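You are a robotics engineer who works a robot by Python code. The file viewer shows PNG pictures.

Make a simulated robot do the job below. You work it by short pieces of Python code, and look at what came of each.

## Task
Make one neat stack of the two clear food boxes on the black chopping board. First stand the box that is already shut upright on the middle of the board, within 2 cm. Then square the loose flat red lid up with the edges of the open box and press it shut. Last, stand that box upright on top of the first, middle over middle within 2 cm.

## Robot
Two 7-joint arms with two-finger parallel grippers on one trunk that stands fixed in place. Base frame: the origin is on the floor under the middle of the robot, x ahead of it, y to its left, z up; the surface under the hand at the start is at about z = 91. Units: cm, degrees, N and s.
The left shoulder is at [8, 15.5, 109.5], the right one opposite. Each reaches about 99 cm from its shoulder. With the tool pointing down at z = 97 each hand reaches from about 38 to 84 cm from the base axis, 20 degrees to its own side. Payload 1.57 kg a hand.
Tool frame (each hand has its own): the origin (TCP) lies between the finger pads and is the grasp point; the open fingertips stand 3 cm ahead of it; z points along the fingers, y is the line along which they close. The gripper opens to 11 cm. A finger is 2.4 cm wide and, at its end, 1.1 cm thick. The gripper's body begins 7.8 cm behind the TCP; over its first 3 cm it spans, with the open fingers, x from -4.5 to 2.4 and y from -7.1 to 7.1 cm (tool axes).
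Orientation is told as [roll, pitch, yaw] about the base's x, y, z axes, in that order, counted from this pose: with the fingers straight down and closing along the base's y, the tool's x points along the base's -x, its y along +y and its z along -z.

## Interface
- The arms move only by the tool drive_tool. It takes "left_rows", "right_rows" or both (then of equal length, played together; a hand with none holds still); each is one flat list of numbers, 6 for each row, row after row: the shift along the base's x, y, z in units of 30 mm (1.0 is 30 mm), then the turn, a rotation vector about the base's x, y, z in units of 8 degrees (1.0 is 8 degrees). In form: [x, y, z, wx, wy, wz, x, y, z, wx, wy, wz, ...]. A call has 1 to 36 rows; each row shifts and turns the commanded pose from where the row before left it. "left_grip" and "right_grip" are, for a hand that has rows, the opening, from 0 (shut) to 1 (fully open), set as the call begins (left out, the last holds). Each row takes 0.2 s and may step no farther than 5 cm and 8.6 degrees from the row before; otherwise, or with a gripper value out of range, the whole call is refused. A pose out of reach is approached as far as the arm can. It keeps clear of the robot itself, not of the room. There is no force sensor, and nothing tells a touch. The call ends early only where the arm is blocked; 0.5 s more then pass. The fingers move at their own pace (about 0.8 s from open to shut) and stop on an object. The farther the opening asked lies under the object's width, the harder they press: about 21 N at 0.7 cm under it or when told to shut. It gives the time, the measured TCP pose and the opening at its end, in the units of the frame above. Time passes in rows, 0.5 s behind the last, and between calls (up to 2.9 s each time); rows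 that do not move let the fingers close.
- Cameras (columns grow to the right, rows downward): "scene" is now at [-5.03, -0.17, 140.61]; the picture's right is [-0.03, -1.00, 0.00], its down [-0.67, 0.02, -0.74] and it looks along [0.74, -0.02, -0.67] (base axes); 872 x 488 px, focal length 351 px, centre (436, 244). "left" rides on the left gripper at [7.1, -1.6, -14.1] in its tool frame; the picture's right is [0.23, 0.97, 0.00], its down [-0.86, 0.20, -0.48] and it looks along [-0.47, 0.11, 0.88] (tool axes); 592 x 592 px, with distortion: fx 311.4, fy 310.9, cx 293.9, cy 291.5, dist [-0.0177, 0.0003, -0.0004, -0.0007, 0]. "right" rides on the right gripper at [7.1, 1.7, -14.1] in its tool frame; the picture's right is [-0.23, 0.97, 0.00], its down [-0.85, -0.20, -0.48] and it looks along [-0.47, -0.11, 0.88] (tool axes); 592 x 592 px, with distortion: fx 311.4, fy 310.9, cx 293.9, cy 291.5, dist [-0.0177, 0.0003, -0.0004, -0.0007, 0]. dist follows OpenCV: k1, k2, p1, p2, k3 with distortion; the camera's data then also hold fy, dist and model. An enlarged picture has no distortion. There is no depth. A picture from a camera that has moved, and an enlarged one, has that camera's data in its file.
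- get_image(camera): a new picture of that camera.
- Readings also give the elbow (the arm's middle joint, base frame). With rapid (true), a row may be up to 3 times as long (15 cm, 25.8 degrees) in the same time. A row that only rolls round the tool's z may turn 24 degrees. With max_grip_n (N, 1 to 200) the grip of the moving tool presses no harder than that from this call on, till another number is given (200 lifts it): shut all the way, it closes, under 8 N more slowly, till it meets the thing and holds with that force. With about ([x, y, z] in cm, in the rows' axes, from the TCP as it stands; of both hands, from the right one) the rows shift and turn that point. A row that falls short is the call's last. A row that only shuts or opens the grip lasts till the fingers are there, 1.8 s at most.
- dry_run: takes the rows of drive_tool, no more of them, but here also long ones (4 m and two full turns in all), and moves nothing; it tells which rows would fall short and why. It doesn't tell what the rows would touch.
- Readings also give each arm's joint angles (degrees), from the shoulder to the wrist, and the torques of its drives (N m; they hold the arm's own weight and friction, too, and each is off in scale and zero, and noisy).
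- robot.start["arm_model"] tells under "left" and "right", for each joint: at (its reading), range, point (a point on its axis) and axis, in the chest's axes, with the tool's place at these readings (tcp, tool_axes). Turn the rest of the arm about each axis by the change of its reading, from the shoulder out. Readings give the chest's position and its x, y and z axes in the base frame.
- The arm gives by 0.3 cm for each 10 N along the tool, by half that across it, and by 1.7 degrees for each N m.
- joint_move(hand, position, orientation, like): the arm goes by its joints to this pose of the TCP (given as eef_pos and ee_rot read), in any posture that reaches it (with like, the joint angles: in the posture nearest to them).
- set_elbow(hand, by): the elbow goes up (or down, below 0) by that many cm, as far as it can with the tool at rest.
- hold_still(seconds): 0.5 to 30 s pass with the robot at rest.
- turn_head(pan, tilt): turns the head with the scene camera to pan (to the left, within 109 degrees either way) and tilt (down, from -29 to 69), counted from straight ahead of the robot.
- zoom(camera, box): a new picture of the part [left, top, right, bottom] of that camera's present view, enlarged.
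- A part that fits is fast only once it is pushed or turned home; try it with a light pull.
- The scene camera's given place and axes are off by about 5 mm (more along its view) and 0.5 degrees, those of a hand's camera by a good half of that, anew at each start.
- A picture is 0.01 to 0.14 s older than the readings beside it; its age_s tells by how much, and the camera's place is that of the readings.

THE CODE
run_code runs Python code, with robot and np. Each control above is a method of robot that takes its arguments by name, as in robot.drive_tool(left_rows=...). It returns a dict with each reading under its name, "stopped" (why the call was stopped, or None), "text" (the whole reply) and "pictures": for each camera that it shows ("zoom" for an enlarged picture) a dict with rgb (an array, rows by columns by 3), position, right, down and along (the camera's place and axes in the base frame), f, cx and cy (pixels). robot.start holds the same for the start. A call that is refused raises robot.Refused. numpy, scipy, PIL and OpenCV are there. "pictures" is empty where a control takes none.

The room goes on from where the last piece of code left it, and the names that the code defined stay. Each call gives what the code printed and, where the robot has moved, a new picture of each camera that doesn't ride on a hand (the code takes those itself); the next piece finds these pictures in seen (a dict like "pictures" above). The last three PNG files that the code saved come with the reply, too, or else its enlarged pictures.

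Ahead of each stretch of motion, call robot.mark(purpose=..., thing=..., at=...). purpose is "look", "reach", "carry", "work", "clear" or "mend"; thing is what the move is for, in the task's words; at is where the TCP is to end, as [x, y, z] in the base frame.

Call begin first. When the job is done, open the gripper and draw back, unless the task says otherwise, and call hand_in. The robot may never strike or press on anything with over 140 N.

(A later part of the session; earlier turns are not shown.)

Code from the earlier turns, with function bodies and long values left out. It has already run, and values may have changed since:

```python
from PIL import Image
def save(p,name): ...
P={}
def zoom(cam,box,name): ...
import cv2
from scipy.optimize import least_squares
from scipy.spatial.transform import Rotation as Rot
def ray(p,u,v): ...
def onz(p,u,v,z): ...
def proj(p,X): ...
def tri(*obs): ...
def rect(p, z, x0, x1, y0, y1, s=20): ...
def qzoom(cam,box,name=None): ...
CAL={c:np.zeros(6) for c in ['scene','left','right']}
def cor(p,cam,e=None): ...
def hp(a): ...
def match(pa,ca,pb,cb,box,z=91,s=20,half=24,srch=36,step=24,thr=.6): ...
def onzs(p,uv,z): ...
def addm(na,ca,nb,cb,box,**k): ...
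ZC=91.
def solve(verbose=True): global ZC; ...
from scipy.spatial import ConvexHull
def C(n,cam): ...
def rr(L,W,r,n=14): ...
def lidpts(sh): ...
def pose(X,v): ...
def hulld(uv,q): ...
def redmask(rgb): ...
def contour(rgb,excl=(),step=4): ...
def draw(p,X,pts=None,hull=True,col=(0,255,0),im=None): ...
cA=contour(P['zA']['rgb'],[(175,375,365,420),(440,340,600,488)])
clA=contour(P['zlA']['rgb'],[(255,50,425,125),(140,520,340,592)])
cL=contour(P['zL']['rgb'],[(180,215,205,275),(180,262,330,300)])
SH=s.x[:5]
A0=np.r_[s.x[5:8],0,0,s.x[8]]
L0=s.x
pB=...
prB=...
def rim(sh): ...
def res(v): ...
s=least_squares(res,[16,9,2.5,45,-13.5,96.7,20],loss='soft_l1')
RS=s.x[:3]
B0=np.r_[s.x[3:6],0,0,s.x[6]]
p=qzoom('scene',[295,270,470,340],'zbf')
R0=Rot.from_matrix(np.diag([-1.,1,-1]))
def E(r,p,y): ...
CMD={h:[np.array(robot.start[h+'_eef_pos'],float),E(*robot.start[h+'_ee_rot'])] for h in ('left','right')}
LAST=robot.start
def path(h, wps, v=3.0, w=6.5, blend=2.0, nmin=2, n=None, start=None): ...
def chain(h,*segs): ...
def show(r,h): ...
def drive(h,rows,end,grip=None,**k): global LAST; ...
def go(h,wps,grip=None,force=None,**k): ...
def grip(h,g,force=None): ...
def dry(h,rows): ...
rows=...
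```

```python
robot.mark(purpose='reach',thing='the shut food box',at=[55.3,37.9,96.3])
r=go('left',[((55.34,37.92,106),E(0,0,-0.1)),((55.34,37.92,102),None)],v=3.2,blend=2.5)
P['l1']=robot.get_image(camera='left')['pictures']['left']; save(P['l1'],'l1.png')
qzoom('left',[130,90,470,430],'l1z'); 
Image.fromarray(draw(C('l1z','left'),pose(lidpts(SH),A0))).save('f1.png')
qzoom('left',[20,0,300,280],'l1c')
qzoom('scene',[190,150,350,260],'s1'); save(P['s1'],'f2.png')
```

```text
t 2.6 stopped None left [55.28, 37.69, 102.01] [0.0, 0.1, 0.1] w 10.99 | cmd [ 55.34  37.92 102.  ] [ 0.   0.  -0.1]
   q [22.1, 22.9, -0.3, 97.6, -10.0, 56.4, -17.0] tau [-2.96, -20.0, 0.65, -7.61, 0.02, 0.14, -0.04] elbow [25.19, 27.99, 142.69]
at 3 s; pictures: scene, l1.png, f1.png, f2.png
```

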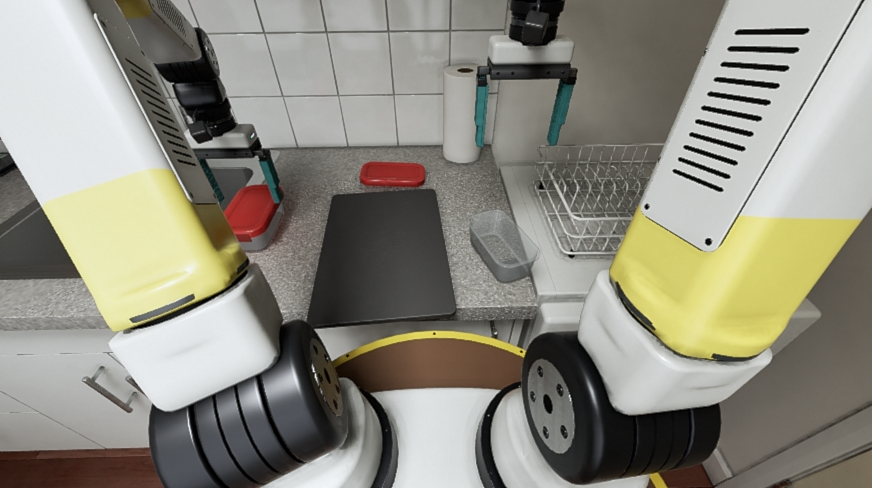

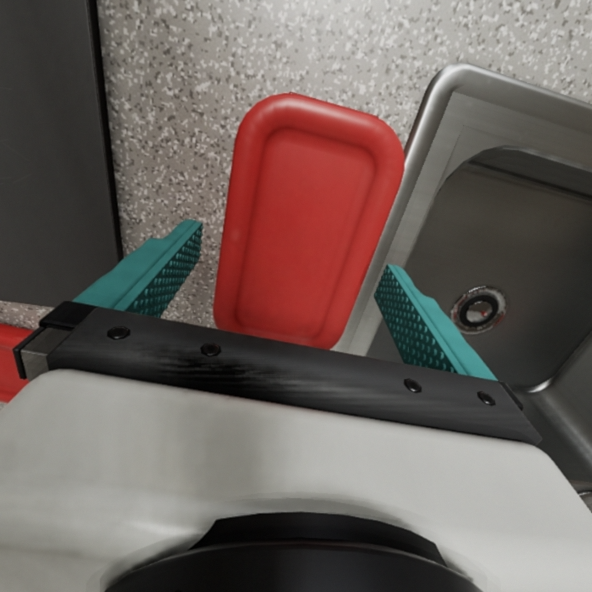

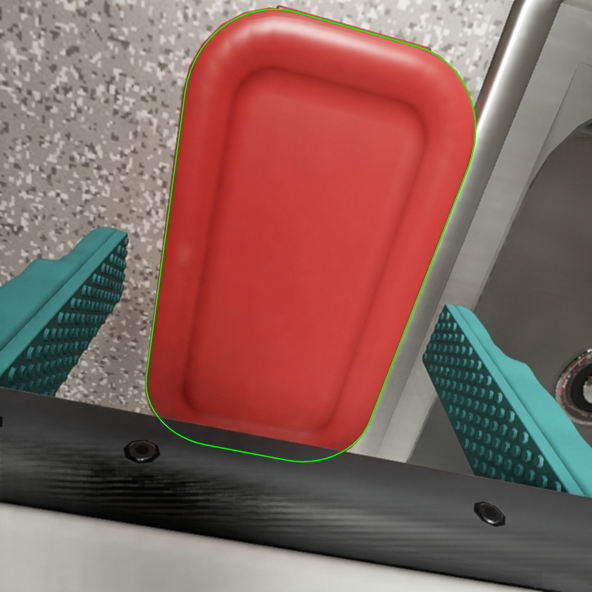

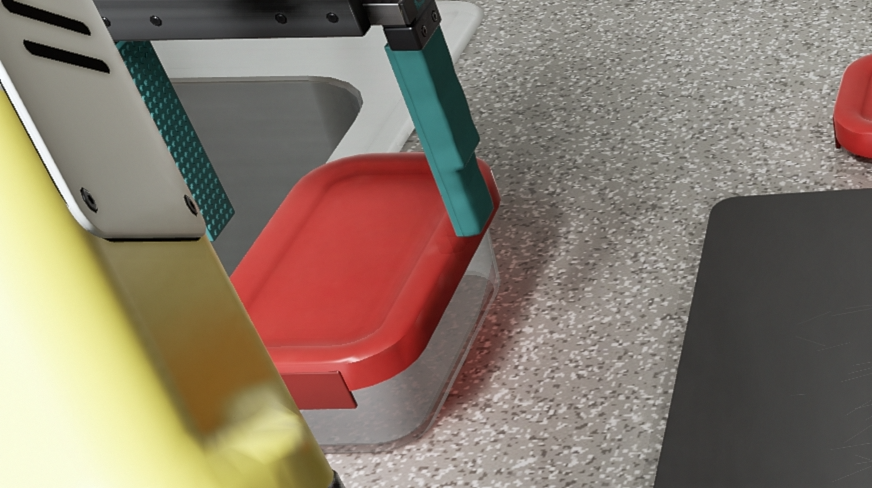

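```python
def toolpts(r,h,X):
    return (E(*r[h+'_ee_rot'])*R0).apply(X)+np.array(r[h+'_eef_pos'])
addm('l1c','left','sL1','scene',(40,64,18,40)); addm('l1c','left','lc','left',(38,62,18,42))
solve()
T=np.array([[1.2,-5.5,3],[-1.2,-5.5,3],[1.2,5.5,3],[-1.2,5.5,3]])
W=toolpts(LAST,'left',T); print(proj(C('l1z','left'),W)); print(proj(C('s1','scene'),W))
p=qzoom('left',[150,200,430,320],'l1f'); im=p['rgb'].copy()
for u,v in proj(C('l1f','left'),W): cv2.circle(im,(int(u),int(v)),2,(255,0,0),-1)
Image.fromarray(im).save('f1.png')
p=qzoom('scene',[215,165,315,221],'s1f'); im=p['rgb'].copy()
for u,v in proj(C('s1f','scene'),W): cv2.circle(im,(int(u),int(v)),2,(255,0,0),-1)
Image.fromarray(im).save('f2.png')
c1=contour(P['l1z']['rgb'],[(270,0,440,55),(150,410,360,592)])
def res(v):
    X=lidpts(np.r_[v[:4],0.0]); a=np.r_[v[4:7],0,0,v[7]]
    return np.r_[hulld(proj(C('zA','scene'),pose(X,a)),cA),hulld(proj(C('zlA','left'),pose(X,a)),clA),hulld(proj(C('l1z','left'),pose(X,a)),c1)]
s=least_squares(res,np.r_[SH[:4],A0[:3],A0[5]],loss='soft_l1'); print(s.x,np.abs(s.fun).mean())
```

```text
l1c sL1 59 [0.42 0.23 0.  ] [0.01 0.01 0.  ]
l1c lc 50 [ 0.14 -0.04  0.  ] [0.01 0.01 0.  ]
{'scene': array([-0.3 ,  0.09, -0.4 , -0.23, -0.3 ,  0.24]), 'left': array([-0.09, -0.1 , -0.02, -0.18, -0.27, -0.18]), 'right': array([ 0.05,  0.13, -0.01, -0.02, -0.07,  0.22])} 90.68186890129151 [0.2  0.17 0.23 0.07 0.1  0.1  0.16 0.16 0.19 0.07 0.04 0.15 0.16 0.16
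 0.2  0.14 0.16 0.14 0.2 ]
sL1 lc 108 [ 0.01 -0.  ] [0.01 0.01]
sL2 lc 104 [-0. -0.] [0.01 0.  ]
sL1 lc2 56 [-0. -0.] [0.01 0.01]
sL0 lc2 45 [0.01 0.01] [0.13 0.07]
sR1 rc 79 [0. 0.] [0.01 0.01]
sR0 rc2 168 [-0. -0.] [0.01 0.01]
l1c sL1 59 [ 0. -0.] [0.01 0.01]
l1c lc 50 [ 0. -0.] [0.   0.01]
[[130.11 229.05]
 [123.7  295.77]
 [449.66 301.33]
 [425.2  359.98]]
[[448.25 234.73]
 [464.41 204.93]
 [206.69 239.72]
 [228.75 209.73]]
[16.93  9.71  3.    1.48 55.44 37.84 97.17 -0.17] 0.47199136273137027
at 3 s; pictures: f1.png, f2.png
```

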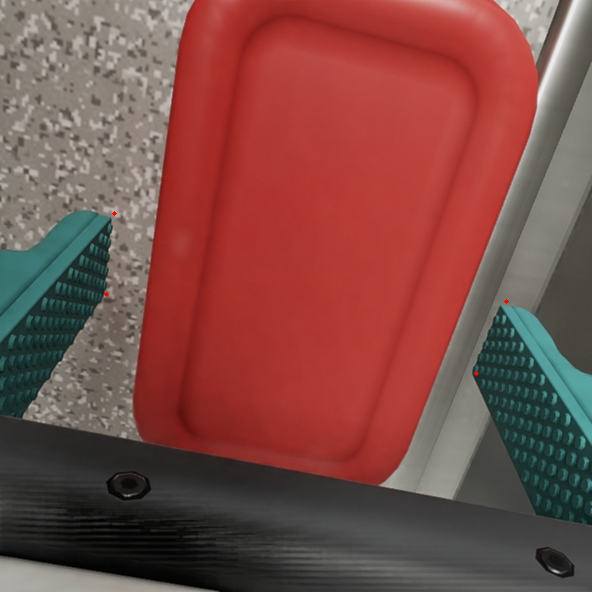

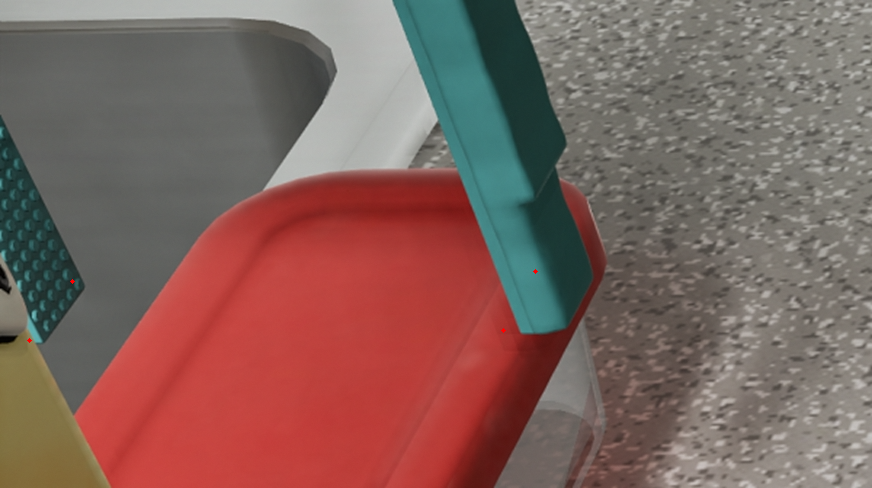

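```python
r=go('left',[((55.45,38.12,100.5),None),((55.45,38.12,96.3),None)],v=1.8,blend=1.0)
p=qzoom('left',[130,60,490,420],'l2z'); save(p,'f1.png')
r=grip('left',0.0,force=18)
p=qzoom('left',[130,60,490,420],'l3z'); save(p,'f2.png')
p=qzoom('scene',[195,175,335,255],'s3'); save(p,'f3.png')
```

```text
t 4.1 stopped None left [55.28, 37.95, 96.31] [0.0, 0.1, 0.0] w 10.99 | cmd [55.45 38.12 96.3 ] [ 0.   0.  -0.1]
   q [22.7, 27.4, -1.0, 100.5, -10.5, 48.9, -16.8] tau [-2.54, -20.92, 0.42, -6.86, 0.01, -0.02, -0.09] elbow [27.82, 28.93, 140.58]
t 5.0 stopped None left [55.27, 37.94, 96.29] [-0.1, 0.1, -0.1] w 9.74 | cmd [55.45 38.12 96.3 ] [ 0.   0.  -0.1]
   q [22.7, 27.4, -1.0, 100.4, -10.5, 49.0, -16.8] tau [-3.45, -21.8, 0.33, -6.71, -0.07, 0.03, 0.0] elbow [27.82, 28.93, 140.58]
at 5 s; pictures: scene, f1.png, f2.png, f3.png
```

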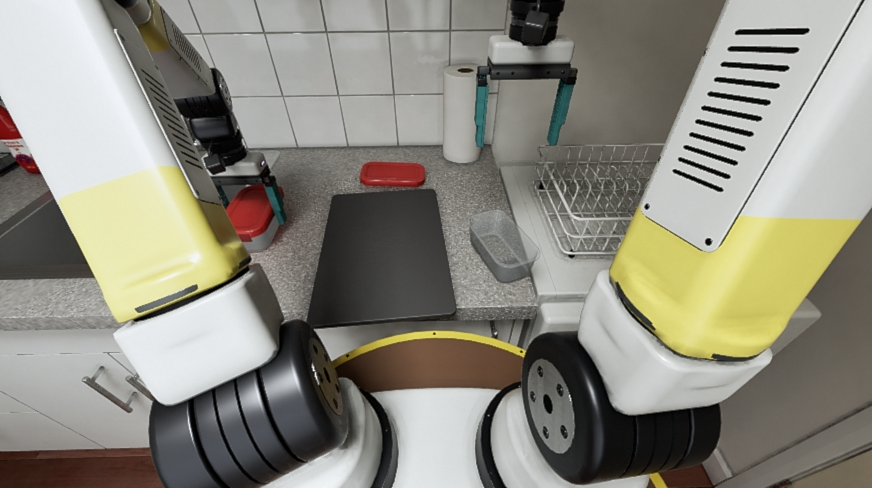

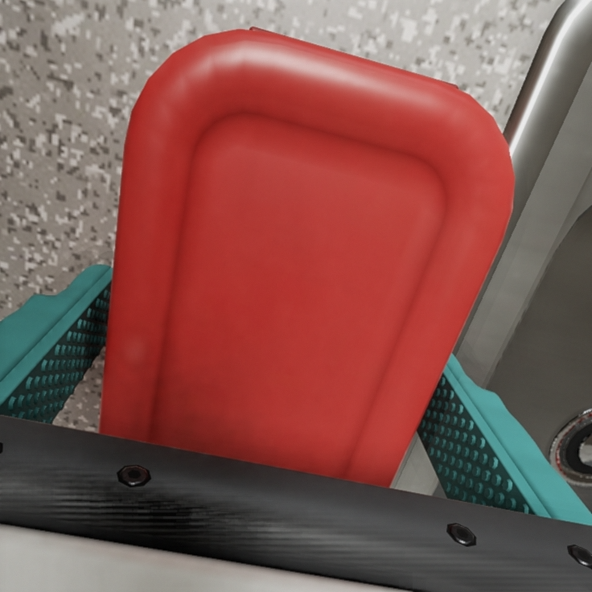

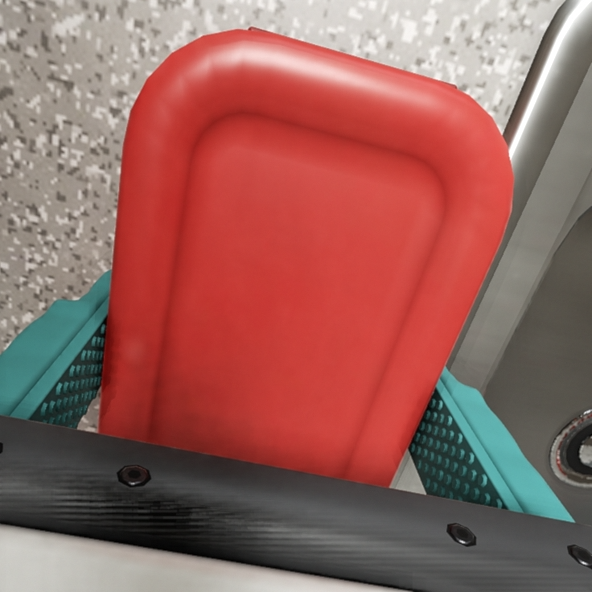

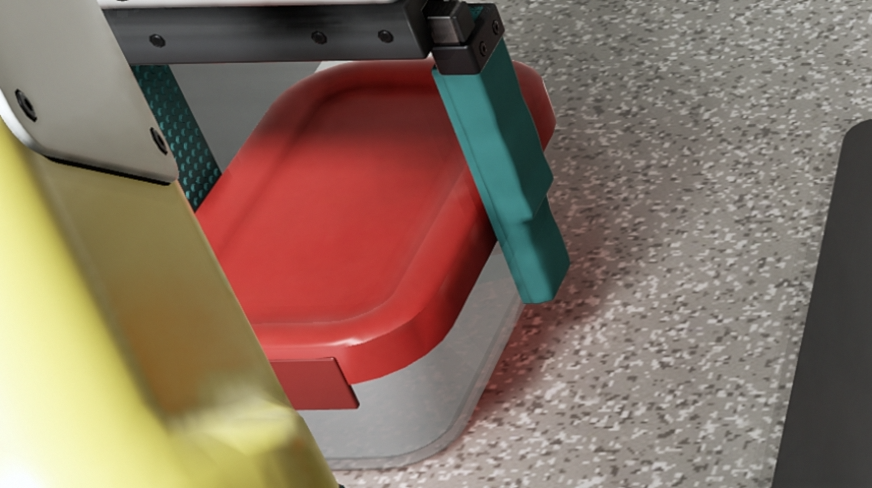

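```python
robot.mark(purpose='carry',thing='the shut food box, to the middle of the chopping board',at=[49.1,10.1,97.4])
r=go('left',[((55.45,38.12,102.5),None),((49.25,10.2,102.5),E(0,0,4.4)),((49.25,10.2,98.7),None)],v=3.0,blend=2.2)
P['l4']=robot.get_image(camera='left')['pictures']['left']; save(P['l4'],'f1.png')
p=qzoom('scene',[280,175,500,335],'s4'); save(p,'f2.png')
p=qzoom('scene',[320,205,460,285],'s4z'); save(p,'f3.png')
```

```text
t 8.6 stopped None left [49.13, 10.07, 98.67] [-0.2, 0.2, 4.2] w 9.74 | cmd [49.25 10.2  98.7 ] [0.  0.  4.4]
   q [-5.7, 17.9, 5.4, 120.9, -15.2, 44.0, 26.1] tau [-2.26, -16.03, 0.93, -6.98, 0.02, 0.03, -0.06] elbow [23.67, 19.2, 145.43]
at 9 s; pictures: scene, f1.png, f2.png, f3.png
```

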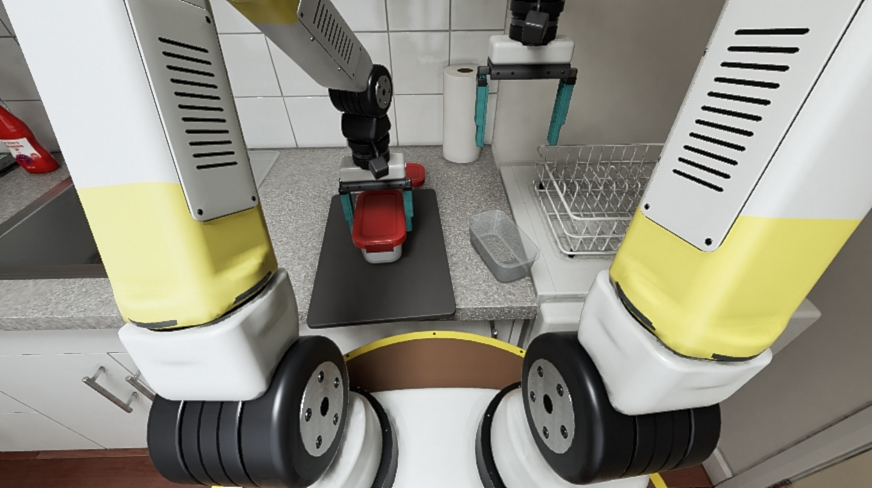

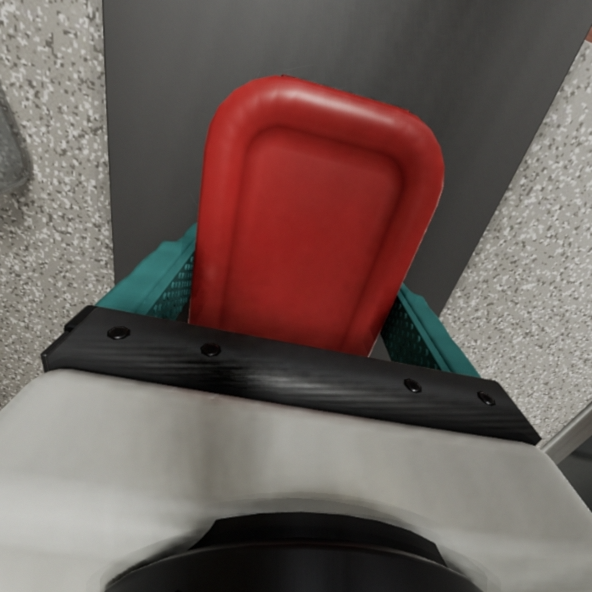

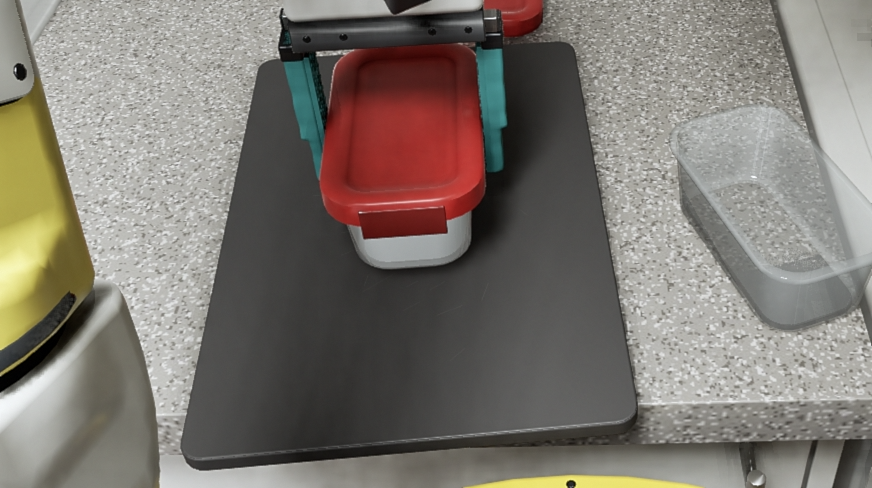

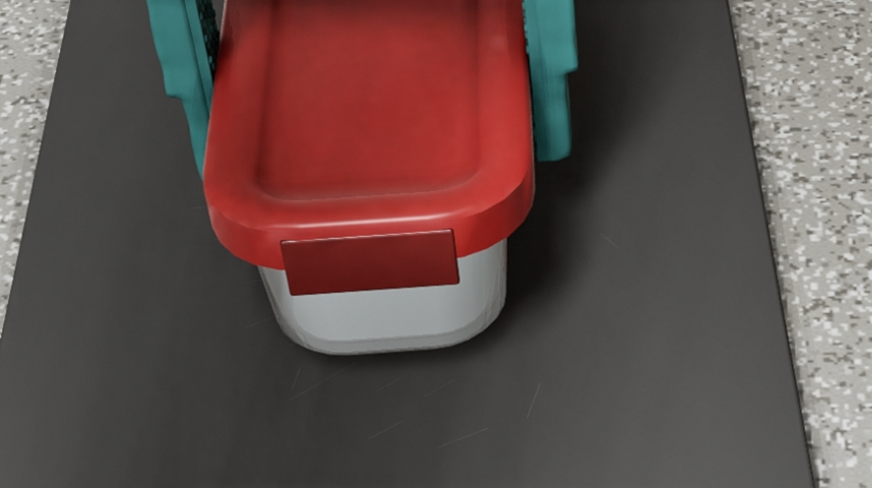

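```python
def edgepts(p,a,b,n=20,half=6):
    g=cv2.GaussianBlur(cv2.cvtColor(p['rgb'],cv2.COLOR_RGB2GRAY).astype(np.float32),(0,0),.8); a=np.array(a,float);b=np.array(b,float)
    t=(b-a)/np.linalg.norm(b-a); nn=np.array([-t[1],t[0]]); out=[]; ss=np.arange(-half,half+.01,.25)
    for f in np.linspace(0,1,n):
        c=a+f*(b-a); pr=0
        for k in range(-3,4):
            q=c+k*t+ss[:,None]*nn; pr=pr+cv2.remap(g,q[:,:1].astype(np.float32),q[:,1:].astype(np.float32),cv2.INTER_LINEAR)[:,0]
        d=np.abs(np.gradient(pr)); out.append(c+ss[d.argmax()]*nn+.5)
    return np.array(out)
e1=edgepts(P['l4'],(103,10),(113,270)); e2=edgepts(P['l4'],(585,45),(445,305))
s1=edgepts(P['s4'],(255,90),(187,420)); s2=edgepts(P['s4'],(580,70),(634,385)); s3=edgepts(P['zBoard'],(285,58),(555,42))
for z in (91.5,91.8,92.1):
    Rb=E(0,0,4.4).inv(); f=lambda p,e: Rb.apply(onzs(p,e,z)-[49.1,10,0])
    print(z,'hand',np.median(f(C('l4','left'),e1)[:,1]),np.median(f(C('l4','left'),e2)[:,1]),'scene',np.median(f(C('s4','scene'),s2)[:,1]),np.median(f(C('s4','scene'),s1)[:,1]),'far',np.median(f(C('zBoard','scene'),s3)[:,0]),'near',f(C('s4','scene'),[[410,442]])[0,0])
print(onz(C('zbf','scene'),430,335,ZC),[onz(C('zbf','scene'),430,316,ZC+t) for t in (1,1.2,1.4)])
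```

```text
91.5 hand -12.631686963814127 13.059216357797387 scene -12.800435334405236 12.797949130545256 far 19.745646058257776 near -19.053190880049804
91.8 hand -12.472756783136422 12.855359851566647 scene -12.757410663464434 12.68522882598846 far 19.29041168806779 near -19.272092154537994
92.1 hand -12.313826602458722 12.651503345335906 scene -12.714385992523628 12.572508521431669 far 18.835177317877807 near -19.490993429026187
[29.96  8.87 90.68] [array([30.02,  8.76, 91.68]), array([29.88,  8.73, 91.88]), array([29.73,  8.69, 92.08])]
at 9 s; pictures: none, as the robot has not moved
```

```python
r=go('left',[((49.15,10.15,97.3),None)],v=0.7,blend=0.3)
p=qzoom('scene',[320,205,460,285],'s5z'); save(p,'f1.png')
robot.mark(purpose='clear',thing='the shut food box',at=[49.15,10.15,104])
r=grip('left',1.0)
p=qzoom('scene',[320,205,460,285],'s6z'); save(p,'f2.png')
RL=E(3,0,0)*E(0,0,-89.25)
rows,end=path('left',[((49.15,10.15,105),None),((76.4,9.6,104),RL),((76.4,9.75,99),None)],v=3.0,w=7.5,blend=2.0); dry('left',rows)
print(np.abs(rows).max(0))
```

```text
t 9.5 stopped None left [49.03, 10.11, 97.48] [-0.1, 0.3, 4.2] w 9.74 | cmd [49.15 10.15 97.3 ] [0.  0.  4.4]
   q [-5.9, 19.0, 5.0, 121.7, -15.8, 42.2, 26.8] tau [-2.73, -14.14, 1.28, -6.09, 0.14, -0.19, 0.03] elbow [24.41, 19.16, 145.22]
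t 10.3 stopped None left [48.98, 10.06, 97.38] [-0.2, 0.2, 4.6] w 10.98 | cmd [49.15 10.15 97.3 ] [0.  0.  4.4]
   q [-6.0, 19.2, 4.9, 121.8, -15.9, 41.9, 27.3] tau [-2.83, -15.72, 0.75, -6.38, -0.11, 0.02, -0.01] elbow [24.4, 19.15, 144.98]
19 every row is in reach
[0.7  0.03 0.92 0.02 0.02 0.91]
at 10 s; pictures: scene, f1.png, f2.png
```

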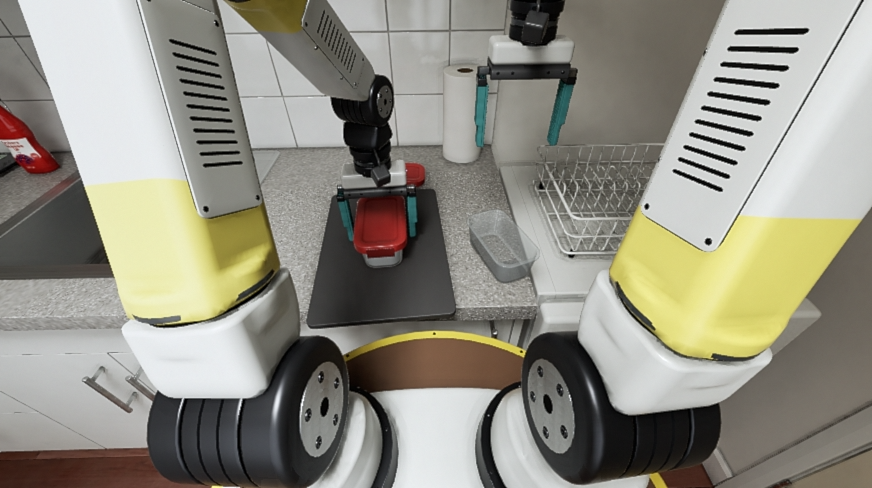

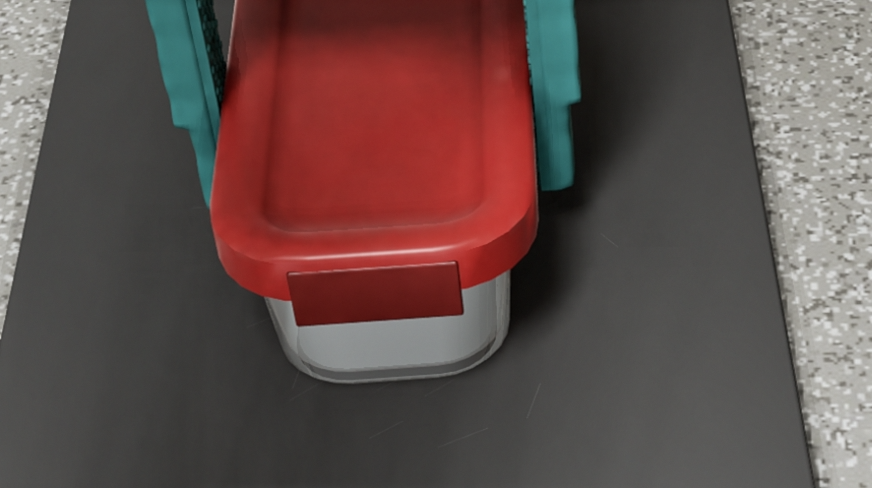

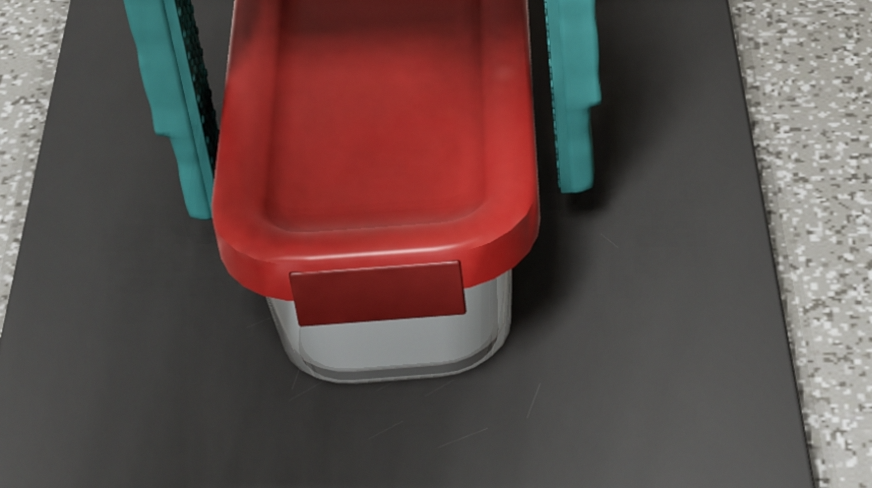

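```python
robot.mark(purpose='reach',thing='the loose red lid',at=[76.3,9.8,94.1])
r=drive('left',rows,end)
P['l7']=robot.get_image(camera='left')['pictures']['left']; save(P['l7'],'f1.png')
p=qzoom('left',[130,60,490,420],'l7z'); Image.fromarray(draw(C('l7z','left'),pose(lidpts(SH),L0))).save('f2.png')
qzoom('left',[300,0,592,292],'l7r'); qzoom('left',[0,0,292,292],'l7l')
p=qzoom('scene',[320,140,465,222],'s7z'); save(p,'f3.png')
```

```text
t 14.5 stopped None left [76.12, 9.61, 98.94] [0.1, 3.1, -89.3] w 10.98 | cmd [76.4   9.75 99.  ] [  0.04   3.   -89.25]
   q [1.1, 55.7, 21.0, 53.6, -30.2, 76.9, -69.7] tau [-4.74, -28.19, 2.49, -7.96, -0.11, 0.16, 0.0] elbow [42.26, 17.74, 128.33]
at 14 s; pictures: scene, f1.png, f2.png, f3.png
```

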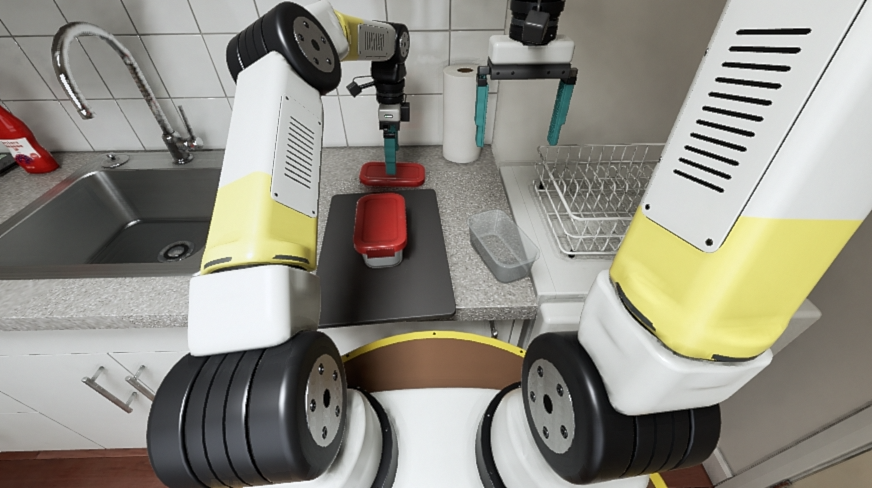

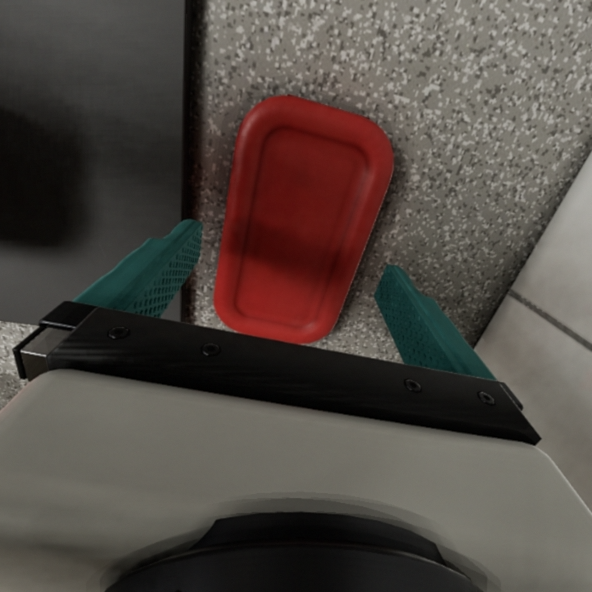

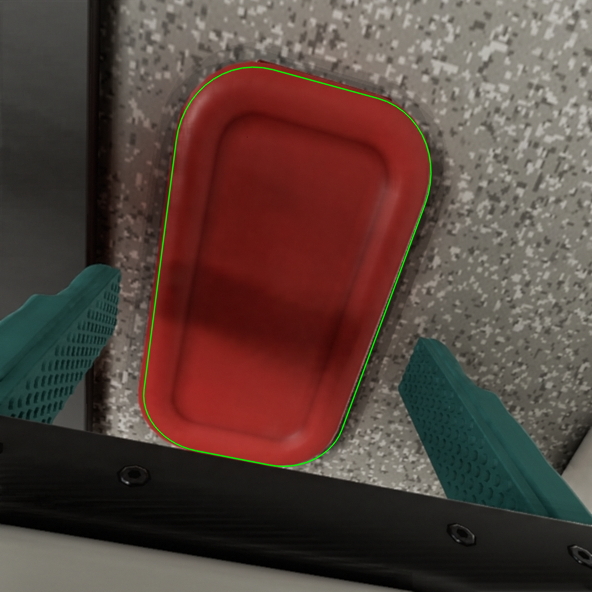

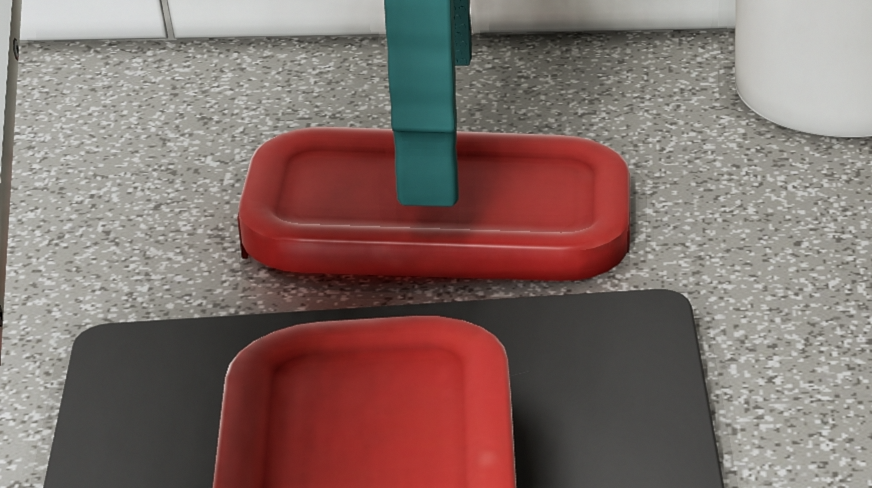

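```python
qzoom('scene',[290,140,435,222],'s7a')
addm('l7r','left','s7a','scene',(70,96,10,34))
solve()
SH=np.array([16.9,9.72,2.98,1.49,0.0])
def totool(r,h,v):
    Rt=E(*r[h+'_ee_rot']); return Rt.inv().apply(v[:3]-np.array(r[h+'_eef_pos'])),(Rt.inv()*E(*v[3:6])).as_euler('xyz',degrees=True)
c7=contour(P['l7z']['rgb'],[(250,50,395,100),(180,440,300,592)])
cs7=contour(P['s7z']['rgb'][:300],[(230,205,255,265),(385,100,470,230),(230,255,400,300)])
def res(v): return hulld(proj(C('l7z','left'),pose(lidpts(SH),v)),c7)
s=least_squares(res,L0,loss='soft_l1'); print('hand only',s.x,np.abs(s.fun).mean(),totool(LAST,'left',s.x))
def res(v): return np.r_[hulld(proj(C('l7z','left'),pose(lidpts(SH),v)),c7),hulld(proj(C('s7z','scene'),pose(lidpts(SH),v)),cs7)]
s=least_squares(res,L0,loss='soft_l1'); print('both',s.x,np.abs(s.fun).mean(),totool(LAST,'left',s.x)); L1=s.x
Image.fromarray(draw(C('l7z','left'),pose(lidpts(SH),L1),c7)).save('f1.png')
im=draw(C('s7z','scene'),pose(lidpts(SH),L1),cs7)
for u,v in proj(C('s7z','scene'),toolpts(LAST,'left',np.array([[1.2,-6.6,3],[-1.2,-6.6,3]]))): cv2.circle(im,(int(u),int(v)),2,(255,255,0),-1)
Image.fromarray(im).save('f2.png')
```

```text
l7r s7a 85 [0.12 0.22 0.  ] [0.07 0.05 0.  ]
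{'scene': array([-0.44,  0.08, -0.53, -0.3 , -0.28,  0.31]), 'left': array([ 0.09,  0.  ,  0.  , -0.12, -0.27, -0.04]), 'right': array([ 0.1 ,  0.07, -0.  ,  0.05, -0.03,  0.29])} 90.60919722347775 [0.16 0.15 0.15 0.06 0.1  0.09 0.07 0.1  0.16 0.06 0.04 0.13 0.12 0.13
 0.17 0.13 0.14 0.14 0.19]
sL1 lc 108 [ 0.01 -0.  ] [0.01 0.01]
sL2 lc 104 [ 0. -0.] [0.01 0.01]
sL1 lc2 56 [-0. -0.] [0.01 0.01]
sL0 lc2 45 [0.01 0.01] [0.13 0.07]
sR1 rc 79 [0. 0.] [0.01 0.02]
sR0 rc2 168 [-0. -0.] [0.01 0.01]
l1c sL1 59 [ 0. -0.] [0.01 0.01]
l1c lc 50 [ 0.01 -0.01] [0.01 0.01]
l7r s7a 85 [-0.  0.] [0.01 0.01]
hand only [ 76.33   9.86  92.67  -0.27   3.54 -90.18] 0.4197782086062864 (array([ 0.09,  0.2 , -6.28]), array([-0.32,  0.44, -0.88]))
both [ 76.32   9.85  92.51   0.18   3.18 -90.24] 1.0320662376009782 (array([ 0.11,  0.19, -6.43]), array([ 0.13,  0.08, -0.94]))
at 14 s; pictures: f1.png, f2.png
```

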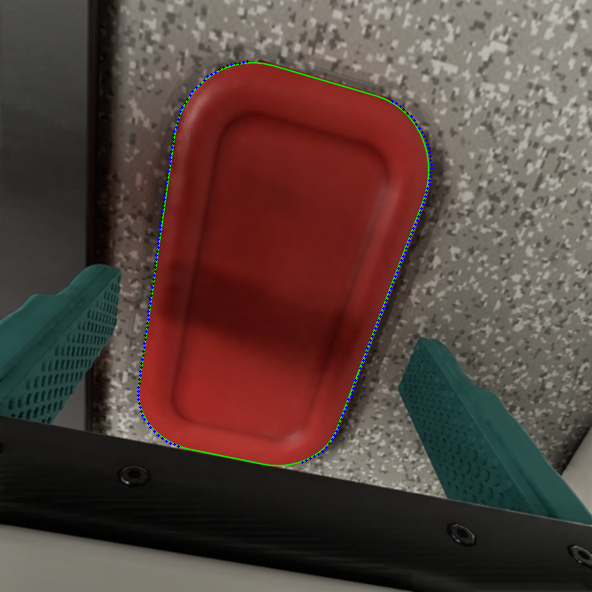

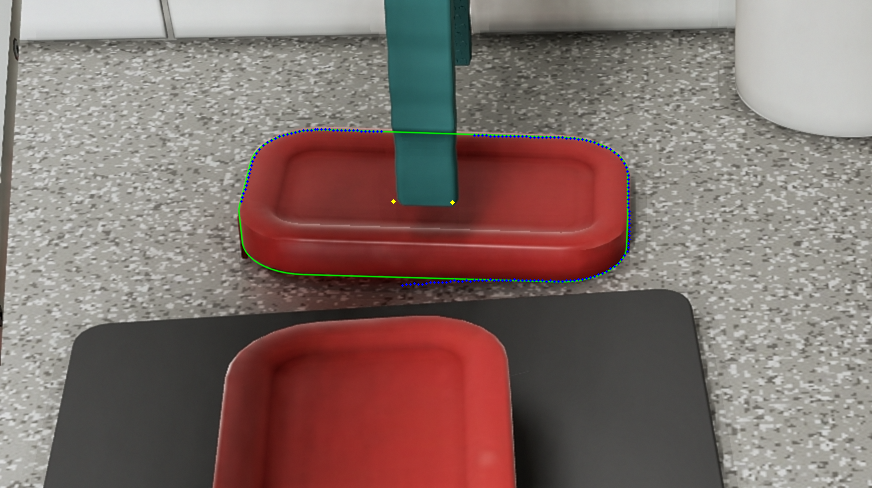

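```python
RL=E(3.1,0,0)*E(0,0,-90.1)
r=go('left',[((76.55,9.8,96.8),RL),((76.55,9.9,94.1),None)],v=1.5,blend=0.8)
p=qzoom('scene',[320,140,465,222],'s8z'); save(p,'f1.png')
r=grip('left',0.0,force=30)
p=qzoom('scene',[320,140,465,222],'s9z'); save(p,'f2.png')
p=qzoom('left',[130,60,490,420],'l9z'); save(p,'f3.png')
```

```text
t 15.8 stopped None left [76.51, 9.77, 94.14] [0.0, 3.2, -90.1] w 10.98 | cmd [76.55  9.9  94.1 ] [ -0.01   3.1  -90.1 ]
   q [1.8, 58.4, 20.2, 56.0, -30.9, 71.9, -69.7] tau [-4.66, -28.23, 2.51, -7.67, -0.15, 0.04, -0.07] elbow [43.0, 17.86, 126.82]
t 16.8 stopped None left [76.51, 9.77, 94.12] [-0.3, 3.0, -90.0] w 9.72 | cmd [76.55  9.9  94.1 ] [ -0.01   3.1  -90.1 ]
   q [1.8, 58.7, 20.2, 55.6, -30.9, 72.4, -69.8] tau [-4.87, -28.82, 2.64, -7.8, -0.09, 0.08, 0.0] elbow [43.06, 18.09, 126.83]
at 17 s; pictures: scene, f1.png, f2.png, f3.png
```

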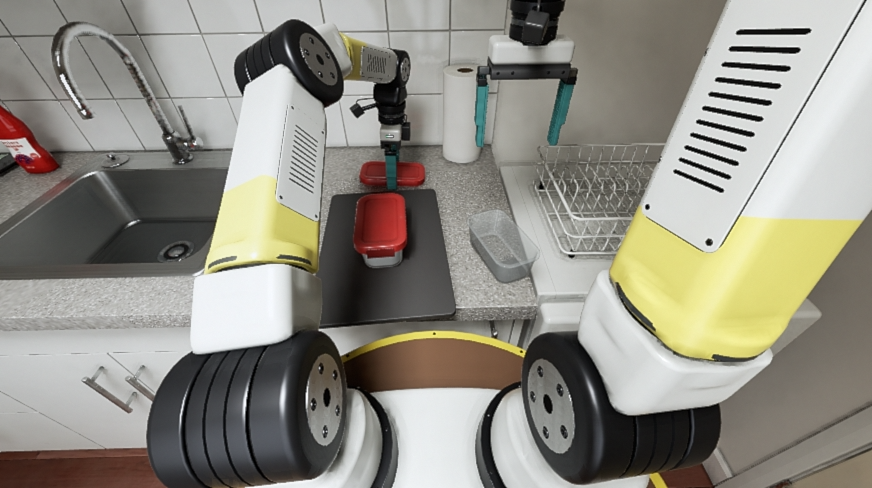

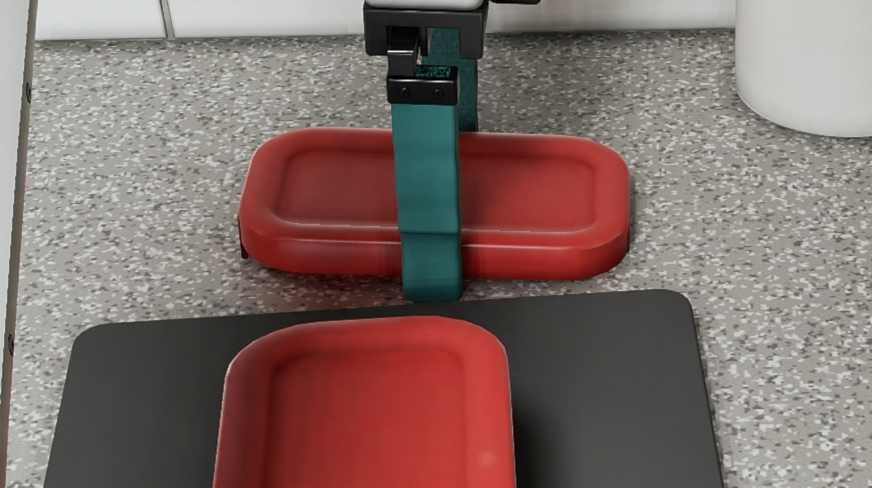

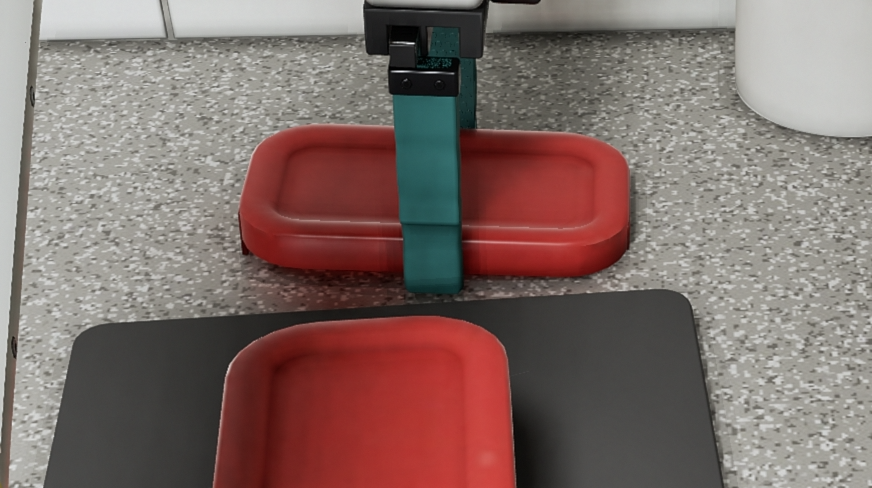

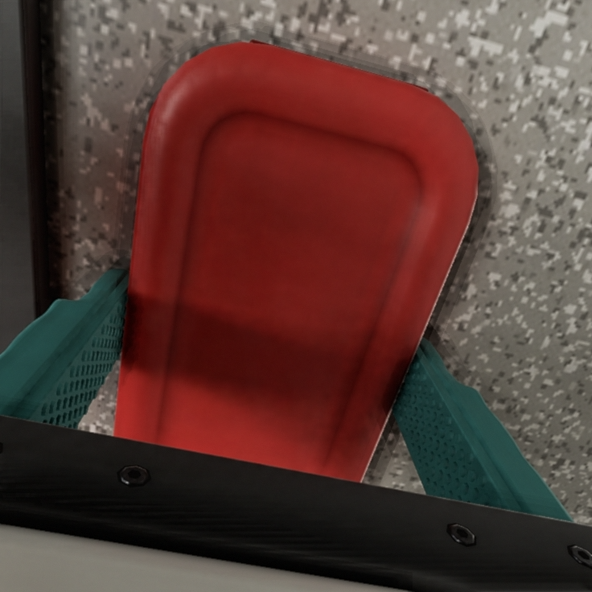

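```python
def res(v):
    X=pose(rim(v[:3]),np.r_[v[3:6],0,0,v[6]])
    return np.r_[hulld(proj(C('zB','scene'),X),pB),hulld(proj(C('zrB','right'),X),prB)]
s=least_squares(res,np.r_[RS,B0[:3],B0[5]],loss='soft_l1'); print(s.x,np.abs(s.fun).mean()); RS=s.x[:3]; B0=np.r_[s.x[3:6],0,0,s.x[6]]
c9=contour(P['l9z']['rgb'],[(245,30,435,100)]); c9=c9[c9[:,1]<428+(c9[:,0]-115)*0.18]
def res(v): return hulld(proj(C('l9z','left'),pose(lidpts(SH),v)),c9)
s=least_squares(res,L1,loss='soft_l1'); print('hand only',s.x,np.abs(s.fun).mean(),totool(LAST,'left',s.x))
RB=E(0,0,20.2)
lrows,lend=path('left',[((76.55,9.9,100),None),((69,4.3,105),E(0,0,-65)),((45.5,-13.3,105),RB),((45.5,-13.3,102),None)],v=3.0,w=7.5,blend=2.0)
rr_,rend=path('right',[((48,-36.5,116.9),E(0,0,0))],v=3.0,blend=3)
rrows=np.vstack([rr_,np.zeros((len(lrows)-len(rr_),6))]); print(len(lrows),len(rr_))
print(robot.dry_run(left_rows=lrows.ravel().tolist(),right_rows=rrows.ravel().tolist())['text'])
print(np.round(CMD['left'][0]+np.cumsum(lrows[:,:3],0)*3,1))
```

```text
[ 16.32   9.03   2.49  45.35 -13.37  96.27  20.04] 1.6797203072390308
hand only [ 76.45   9.95  92.77  -4.71   4.19 -90.19] 0.48189553583845335 (array([-0.11, -0.05, -1.36]), array([-4.4 ,  1.19, -0.18]))
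20 10
every row is in reach
[[ 76.6   9.9  95.1]
 [ 76.6   9.9  97.8]
 [ 75.9   9.4 100.2]
 [ 74.    8.  101.7]
 [ 71.9   6.5 103.1]
 [ 69.9   4.9 104.4]
 [ 67.9   3.5 105. ]
 [ 65.9   2.  105. ]
 [ 63.9   0.5 105. ]
 [ 61.9  -1.  105. ]
 [ 59.9  -2.5 105. ]
 [ 57.9  -4.  105. ]
 [ 55.9  -5.5 105. ]
 [ 54.   -7.  105. ]
 [ 52.   -8.5 105. ]
 [ 50.  -10.  105. ]
 [ 48.  -11.4 105. ]
 [ 46.1 -12.8 104.8]
 [ 45.5 -13.3 103. ]
 [ 45.5 -13.3 102. ]]
at 17 s; pictures: scene
```

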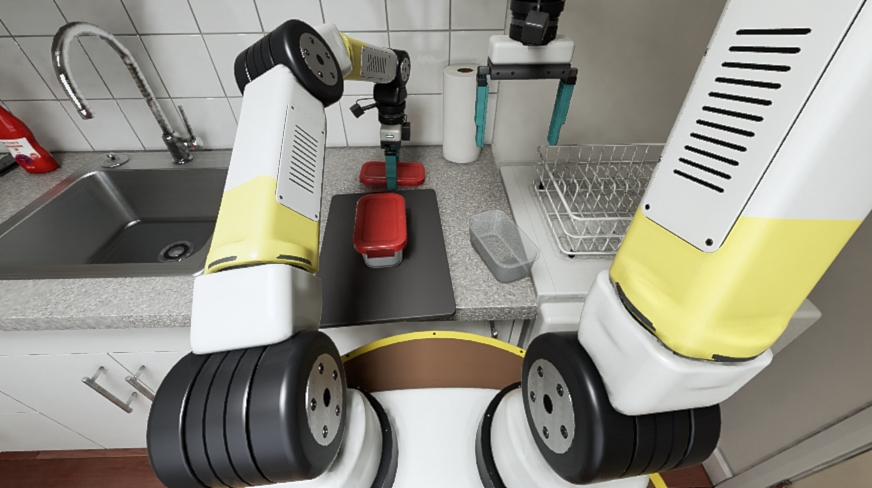

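```python
robot.mark(purpose='carry',thing='the loose red lid, to the open box',at=[45.4,-13.4,99.0])
r=robot.drive_tool(left_rows=lrows.ravel().tolist(),right_rows=rrows.ravel().tolist()); CMD['left']=lend; CMD['right']=rend; LAST=r; show(r,'left'); show(r,'right')
P['r10']=robot.get_image(camera='right')['pictures']['right']
uv=proj(C('r10','right'),[45.4,-13.4,97])[0]; print(uv)
u0=min(uv[0]-95,592-190); p=qzoom('right',[u0,max(0,uv[1]-95),u0+190,max(0,uv[1]-95)+190],'r10z'); save(p,'f1.png')
p=qzoom('scene',[430,190,590,285],'s10z'); save(p,'f2.png')
p=qzoom('left',[130,60,490,420],'l10z'); save(p,'f3.png')
```

```text
t 22.0 stopped None left [45.25, -13.29, 102.05] [0.0, 0.3, 20.0] w 9.72 | cmd [ 45.5 -13.3 102. ] [ 0.   0.  20.2]
   q [-35.2, 26.1, 6.0, 108.0, -11.8, 52.5, 68.5] tau [-2.35, -17.51, 0.95, -7.7, -0.02, 0.19, 0.0] elbow [24.7, 8.83, 144.81]
t 22.0 stopped None right [48.03, -36.5, 116.91] [0.1, 0.1, 0.0] w 11.0 | cmd [ 48.  -36.5 116.9] [0. 0. 0.]
   q [9.6, 6.0, -12.9, 96.6, -7.4, 74.1, -20.6] tau [-0.87, -12.65, 0.88, -8.3, 0.01, 0.03, -0.1] elbow [15.73, -24.08, 147.31]
[516.77 118.4 ]
at 22 s; pictures: scene, f1.png, f2.png, f3.png
```

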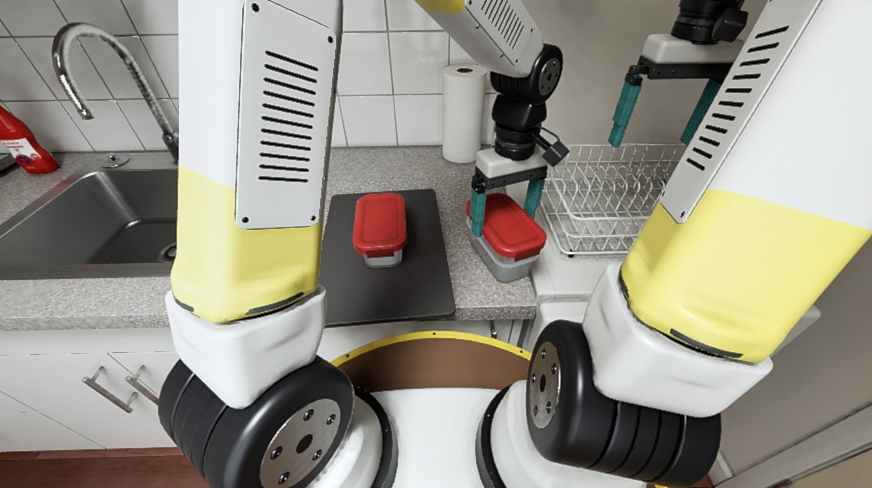

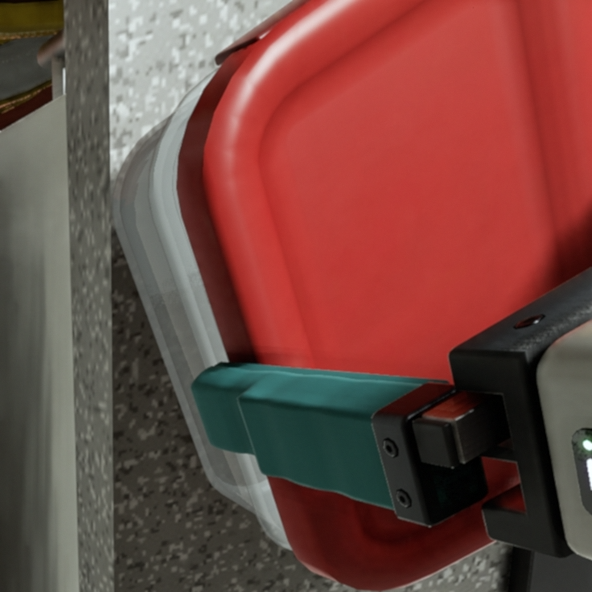

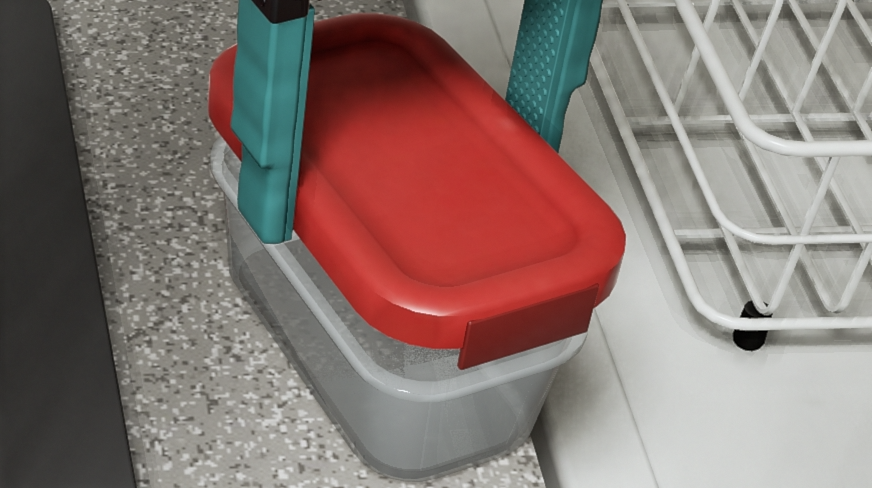

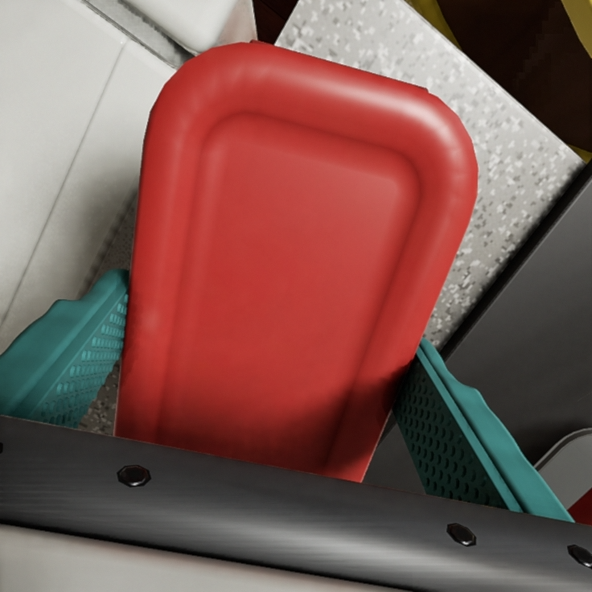

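```python
qzoom('right',[400,0,592,200],'r10a'); qzoom('right',[380,160,592,372],'r10b'); qzoom('left',[260,20,520,280],'l10a'); qzoom('scene',[420,235,565,320],'s10a'); qzoom('right',[392,0,592,260],'r10w')
def register(cam,pairs,sig=(.12,.12,.12,.15,.15,.15)):
    ms=[]
    for na,nb,cb,box in pairs:
        m=match(P[na],cam,P[nb],cb,box,z=ZC,srch=16,half=20,step=16,thr=.55)
        if len(m):
            Xb=onzs(cor(P[nb],cb),m[:,2:],ZC); d=onzs(cor(P[na],cam),m[:,:2],ZC)-Xb; print(' ',na,nb,len(m),np.median(d,0)[:2],d.std(0)[:2]); ms.append((na,m,Xb))
    def res(e):
        return np.concatenate([((onzs(cor(P[na],cam,e),m[:,:2],ZC)-Xb)[:,:2]/.02/np.sqrt(max(1,len(m)/10))).ravel() for na,m,Xb in ms]+[(e-CAL[cam])/sig])
    s=least_squares(res,CAL[cam].copy(),loss='soft_l1'); print(cam,'delta',s.x-CAL[cam]); return s.x
eS=register('scene',[('s10a','sR1','scene',(32,56,-20,0))])
eR=register('right',[('r10a','sR1','scene',(31,50,-21,-2)),('r10b','sR0','scene',(46,72,-21,0))])
eL=register('left',[('l10a','sR1','scene',(31,52,-21,0))])
save(P['r10w'],'f1.png')
p=qzoom('scene',[470,225,570,281],'s10y'); save(p,'f2.png')
```

```text
s10a sR1 215 [0. 0.] [0. 0.]
scene delta [-0.    0.01  0.    0.    0.   -0.  ]
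  r10a sR1 17 [-0.02  0.25] [0.02 0.01]
  r10b sR0 208 [0.06 0.25] [0.01 0.01]
right delta [-0.16 -0.08  0.1  -0.1  -0.01 -0.02]
  l10a sR1 9 [0.29 0.14] [0.   0.04]
left delta [-0.04 -0.16 -0.32  0.1   0.01 -0.07]
at 22 s; pictures: f1.png, f2.png
```

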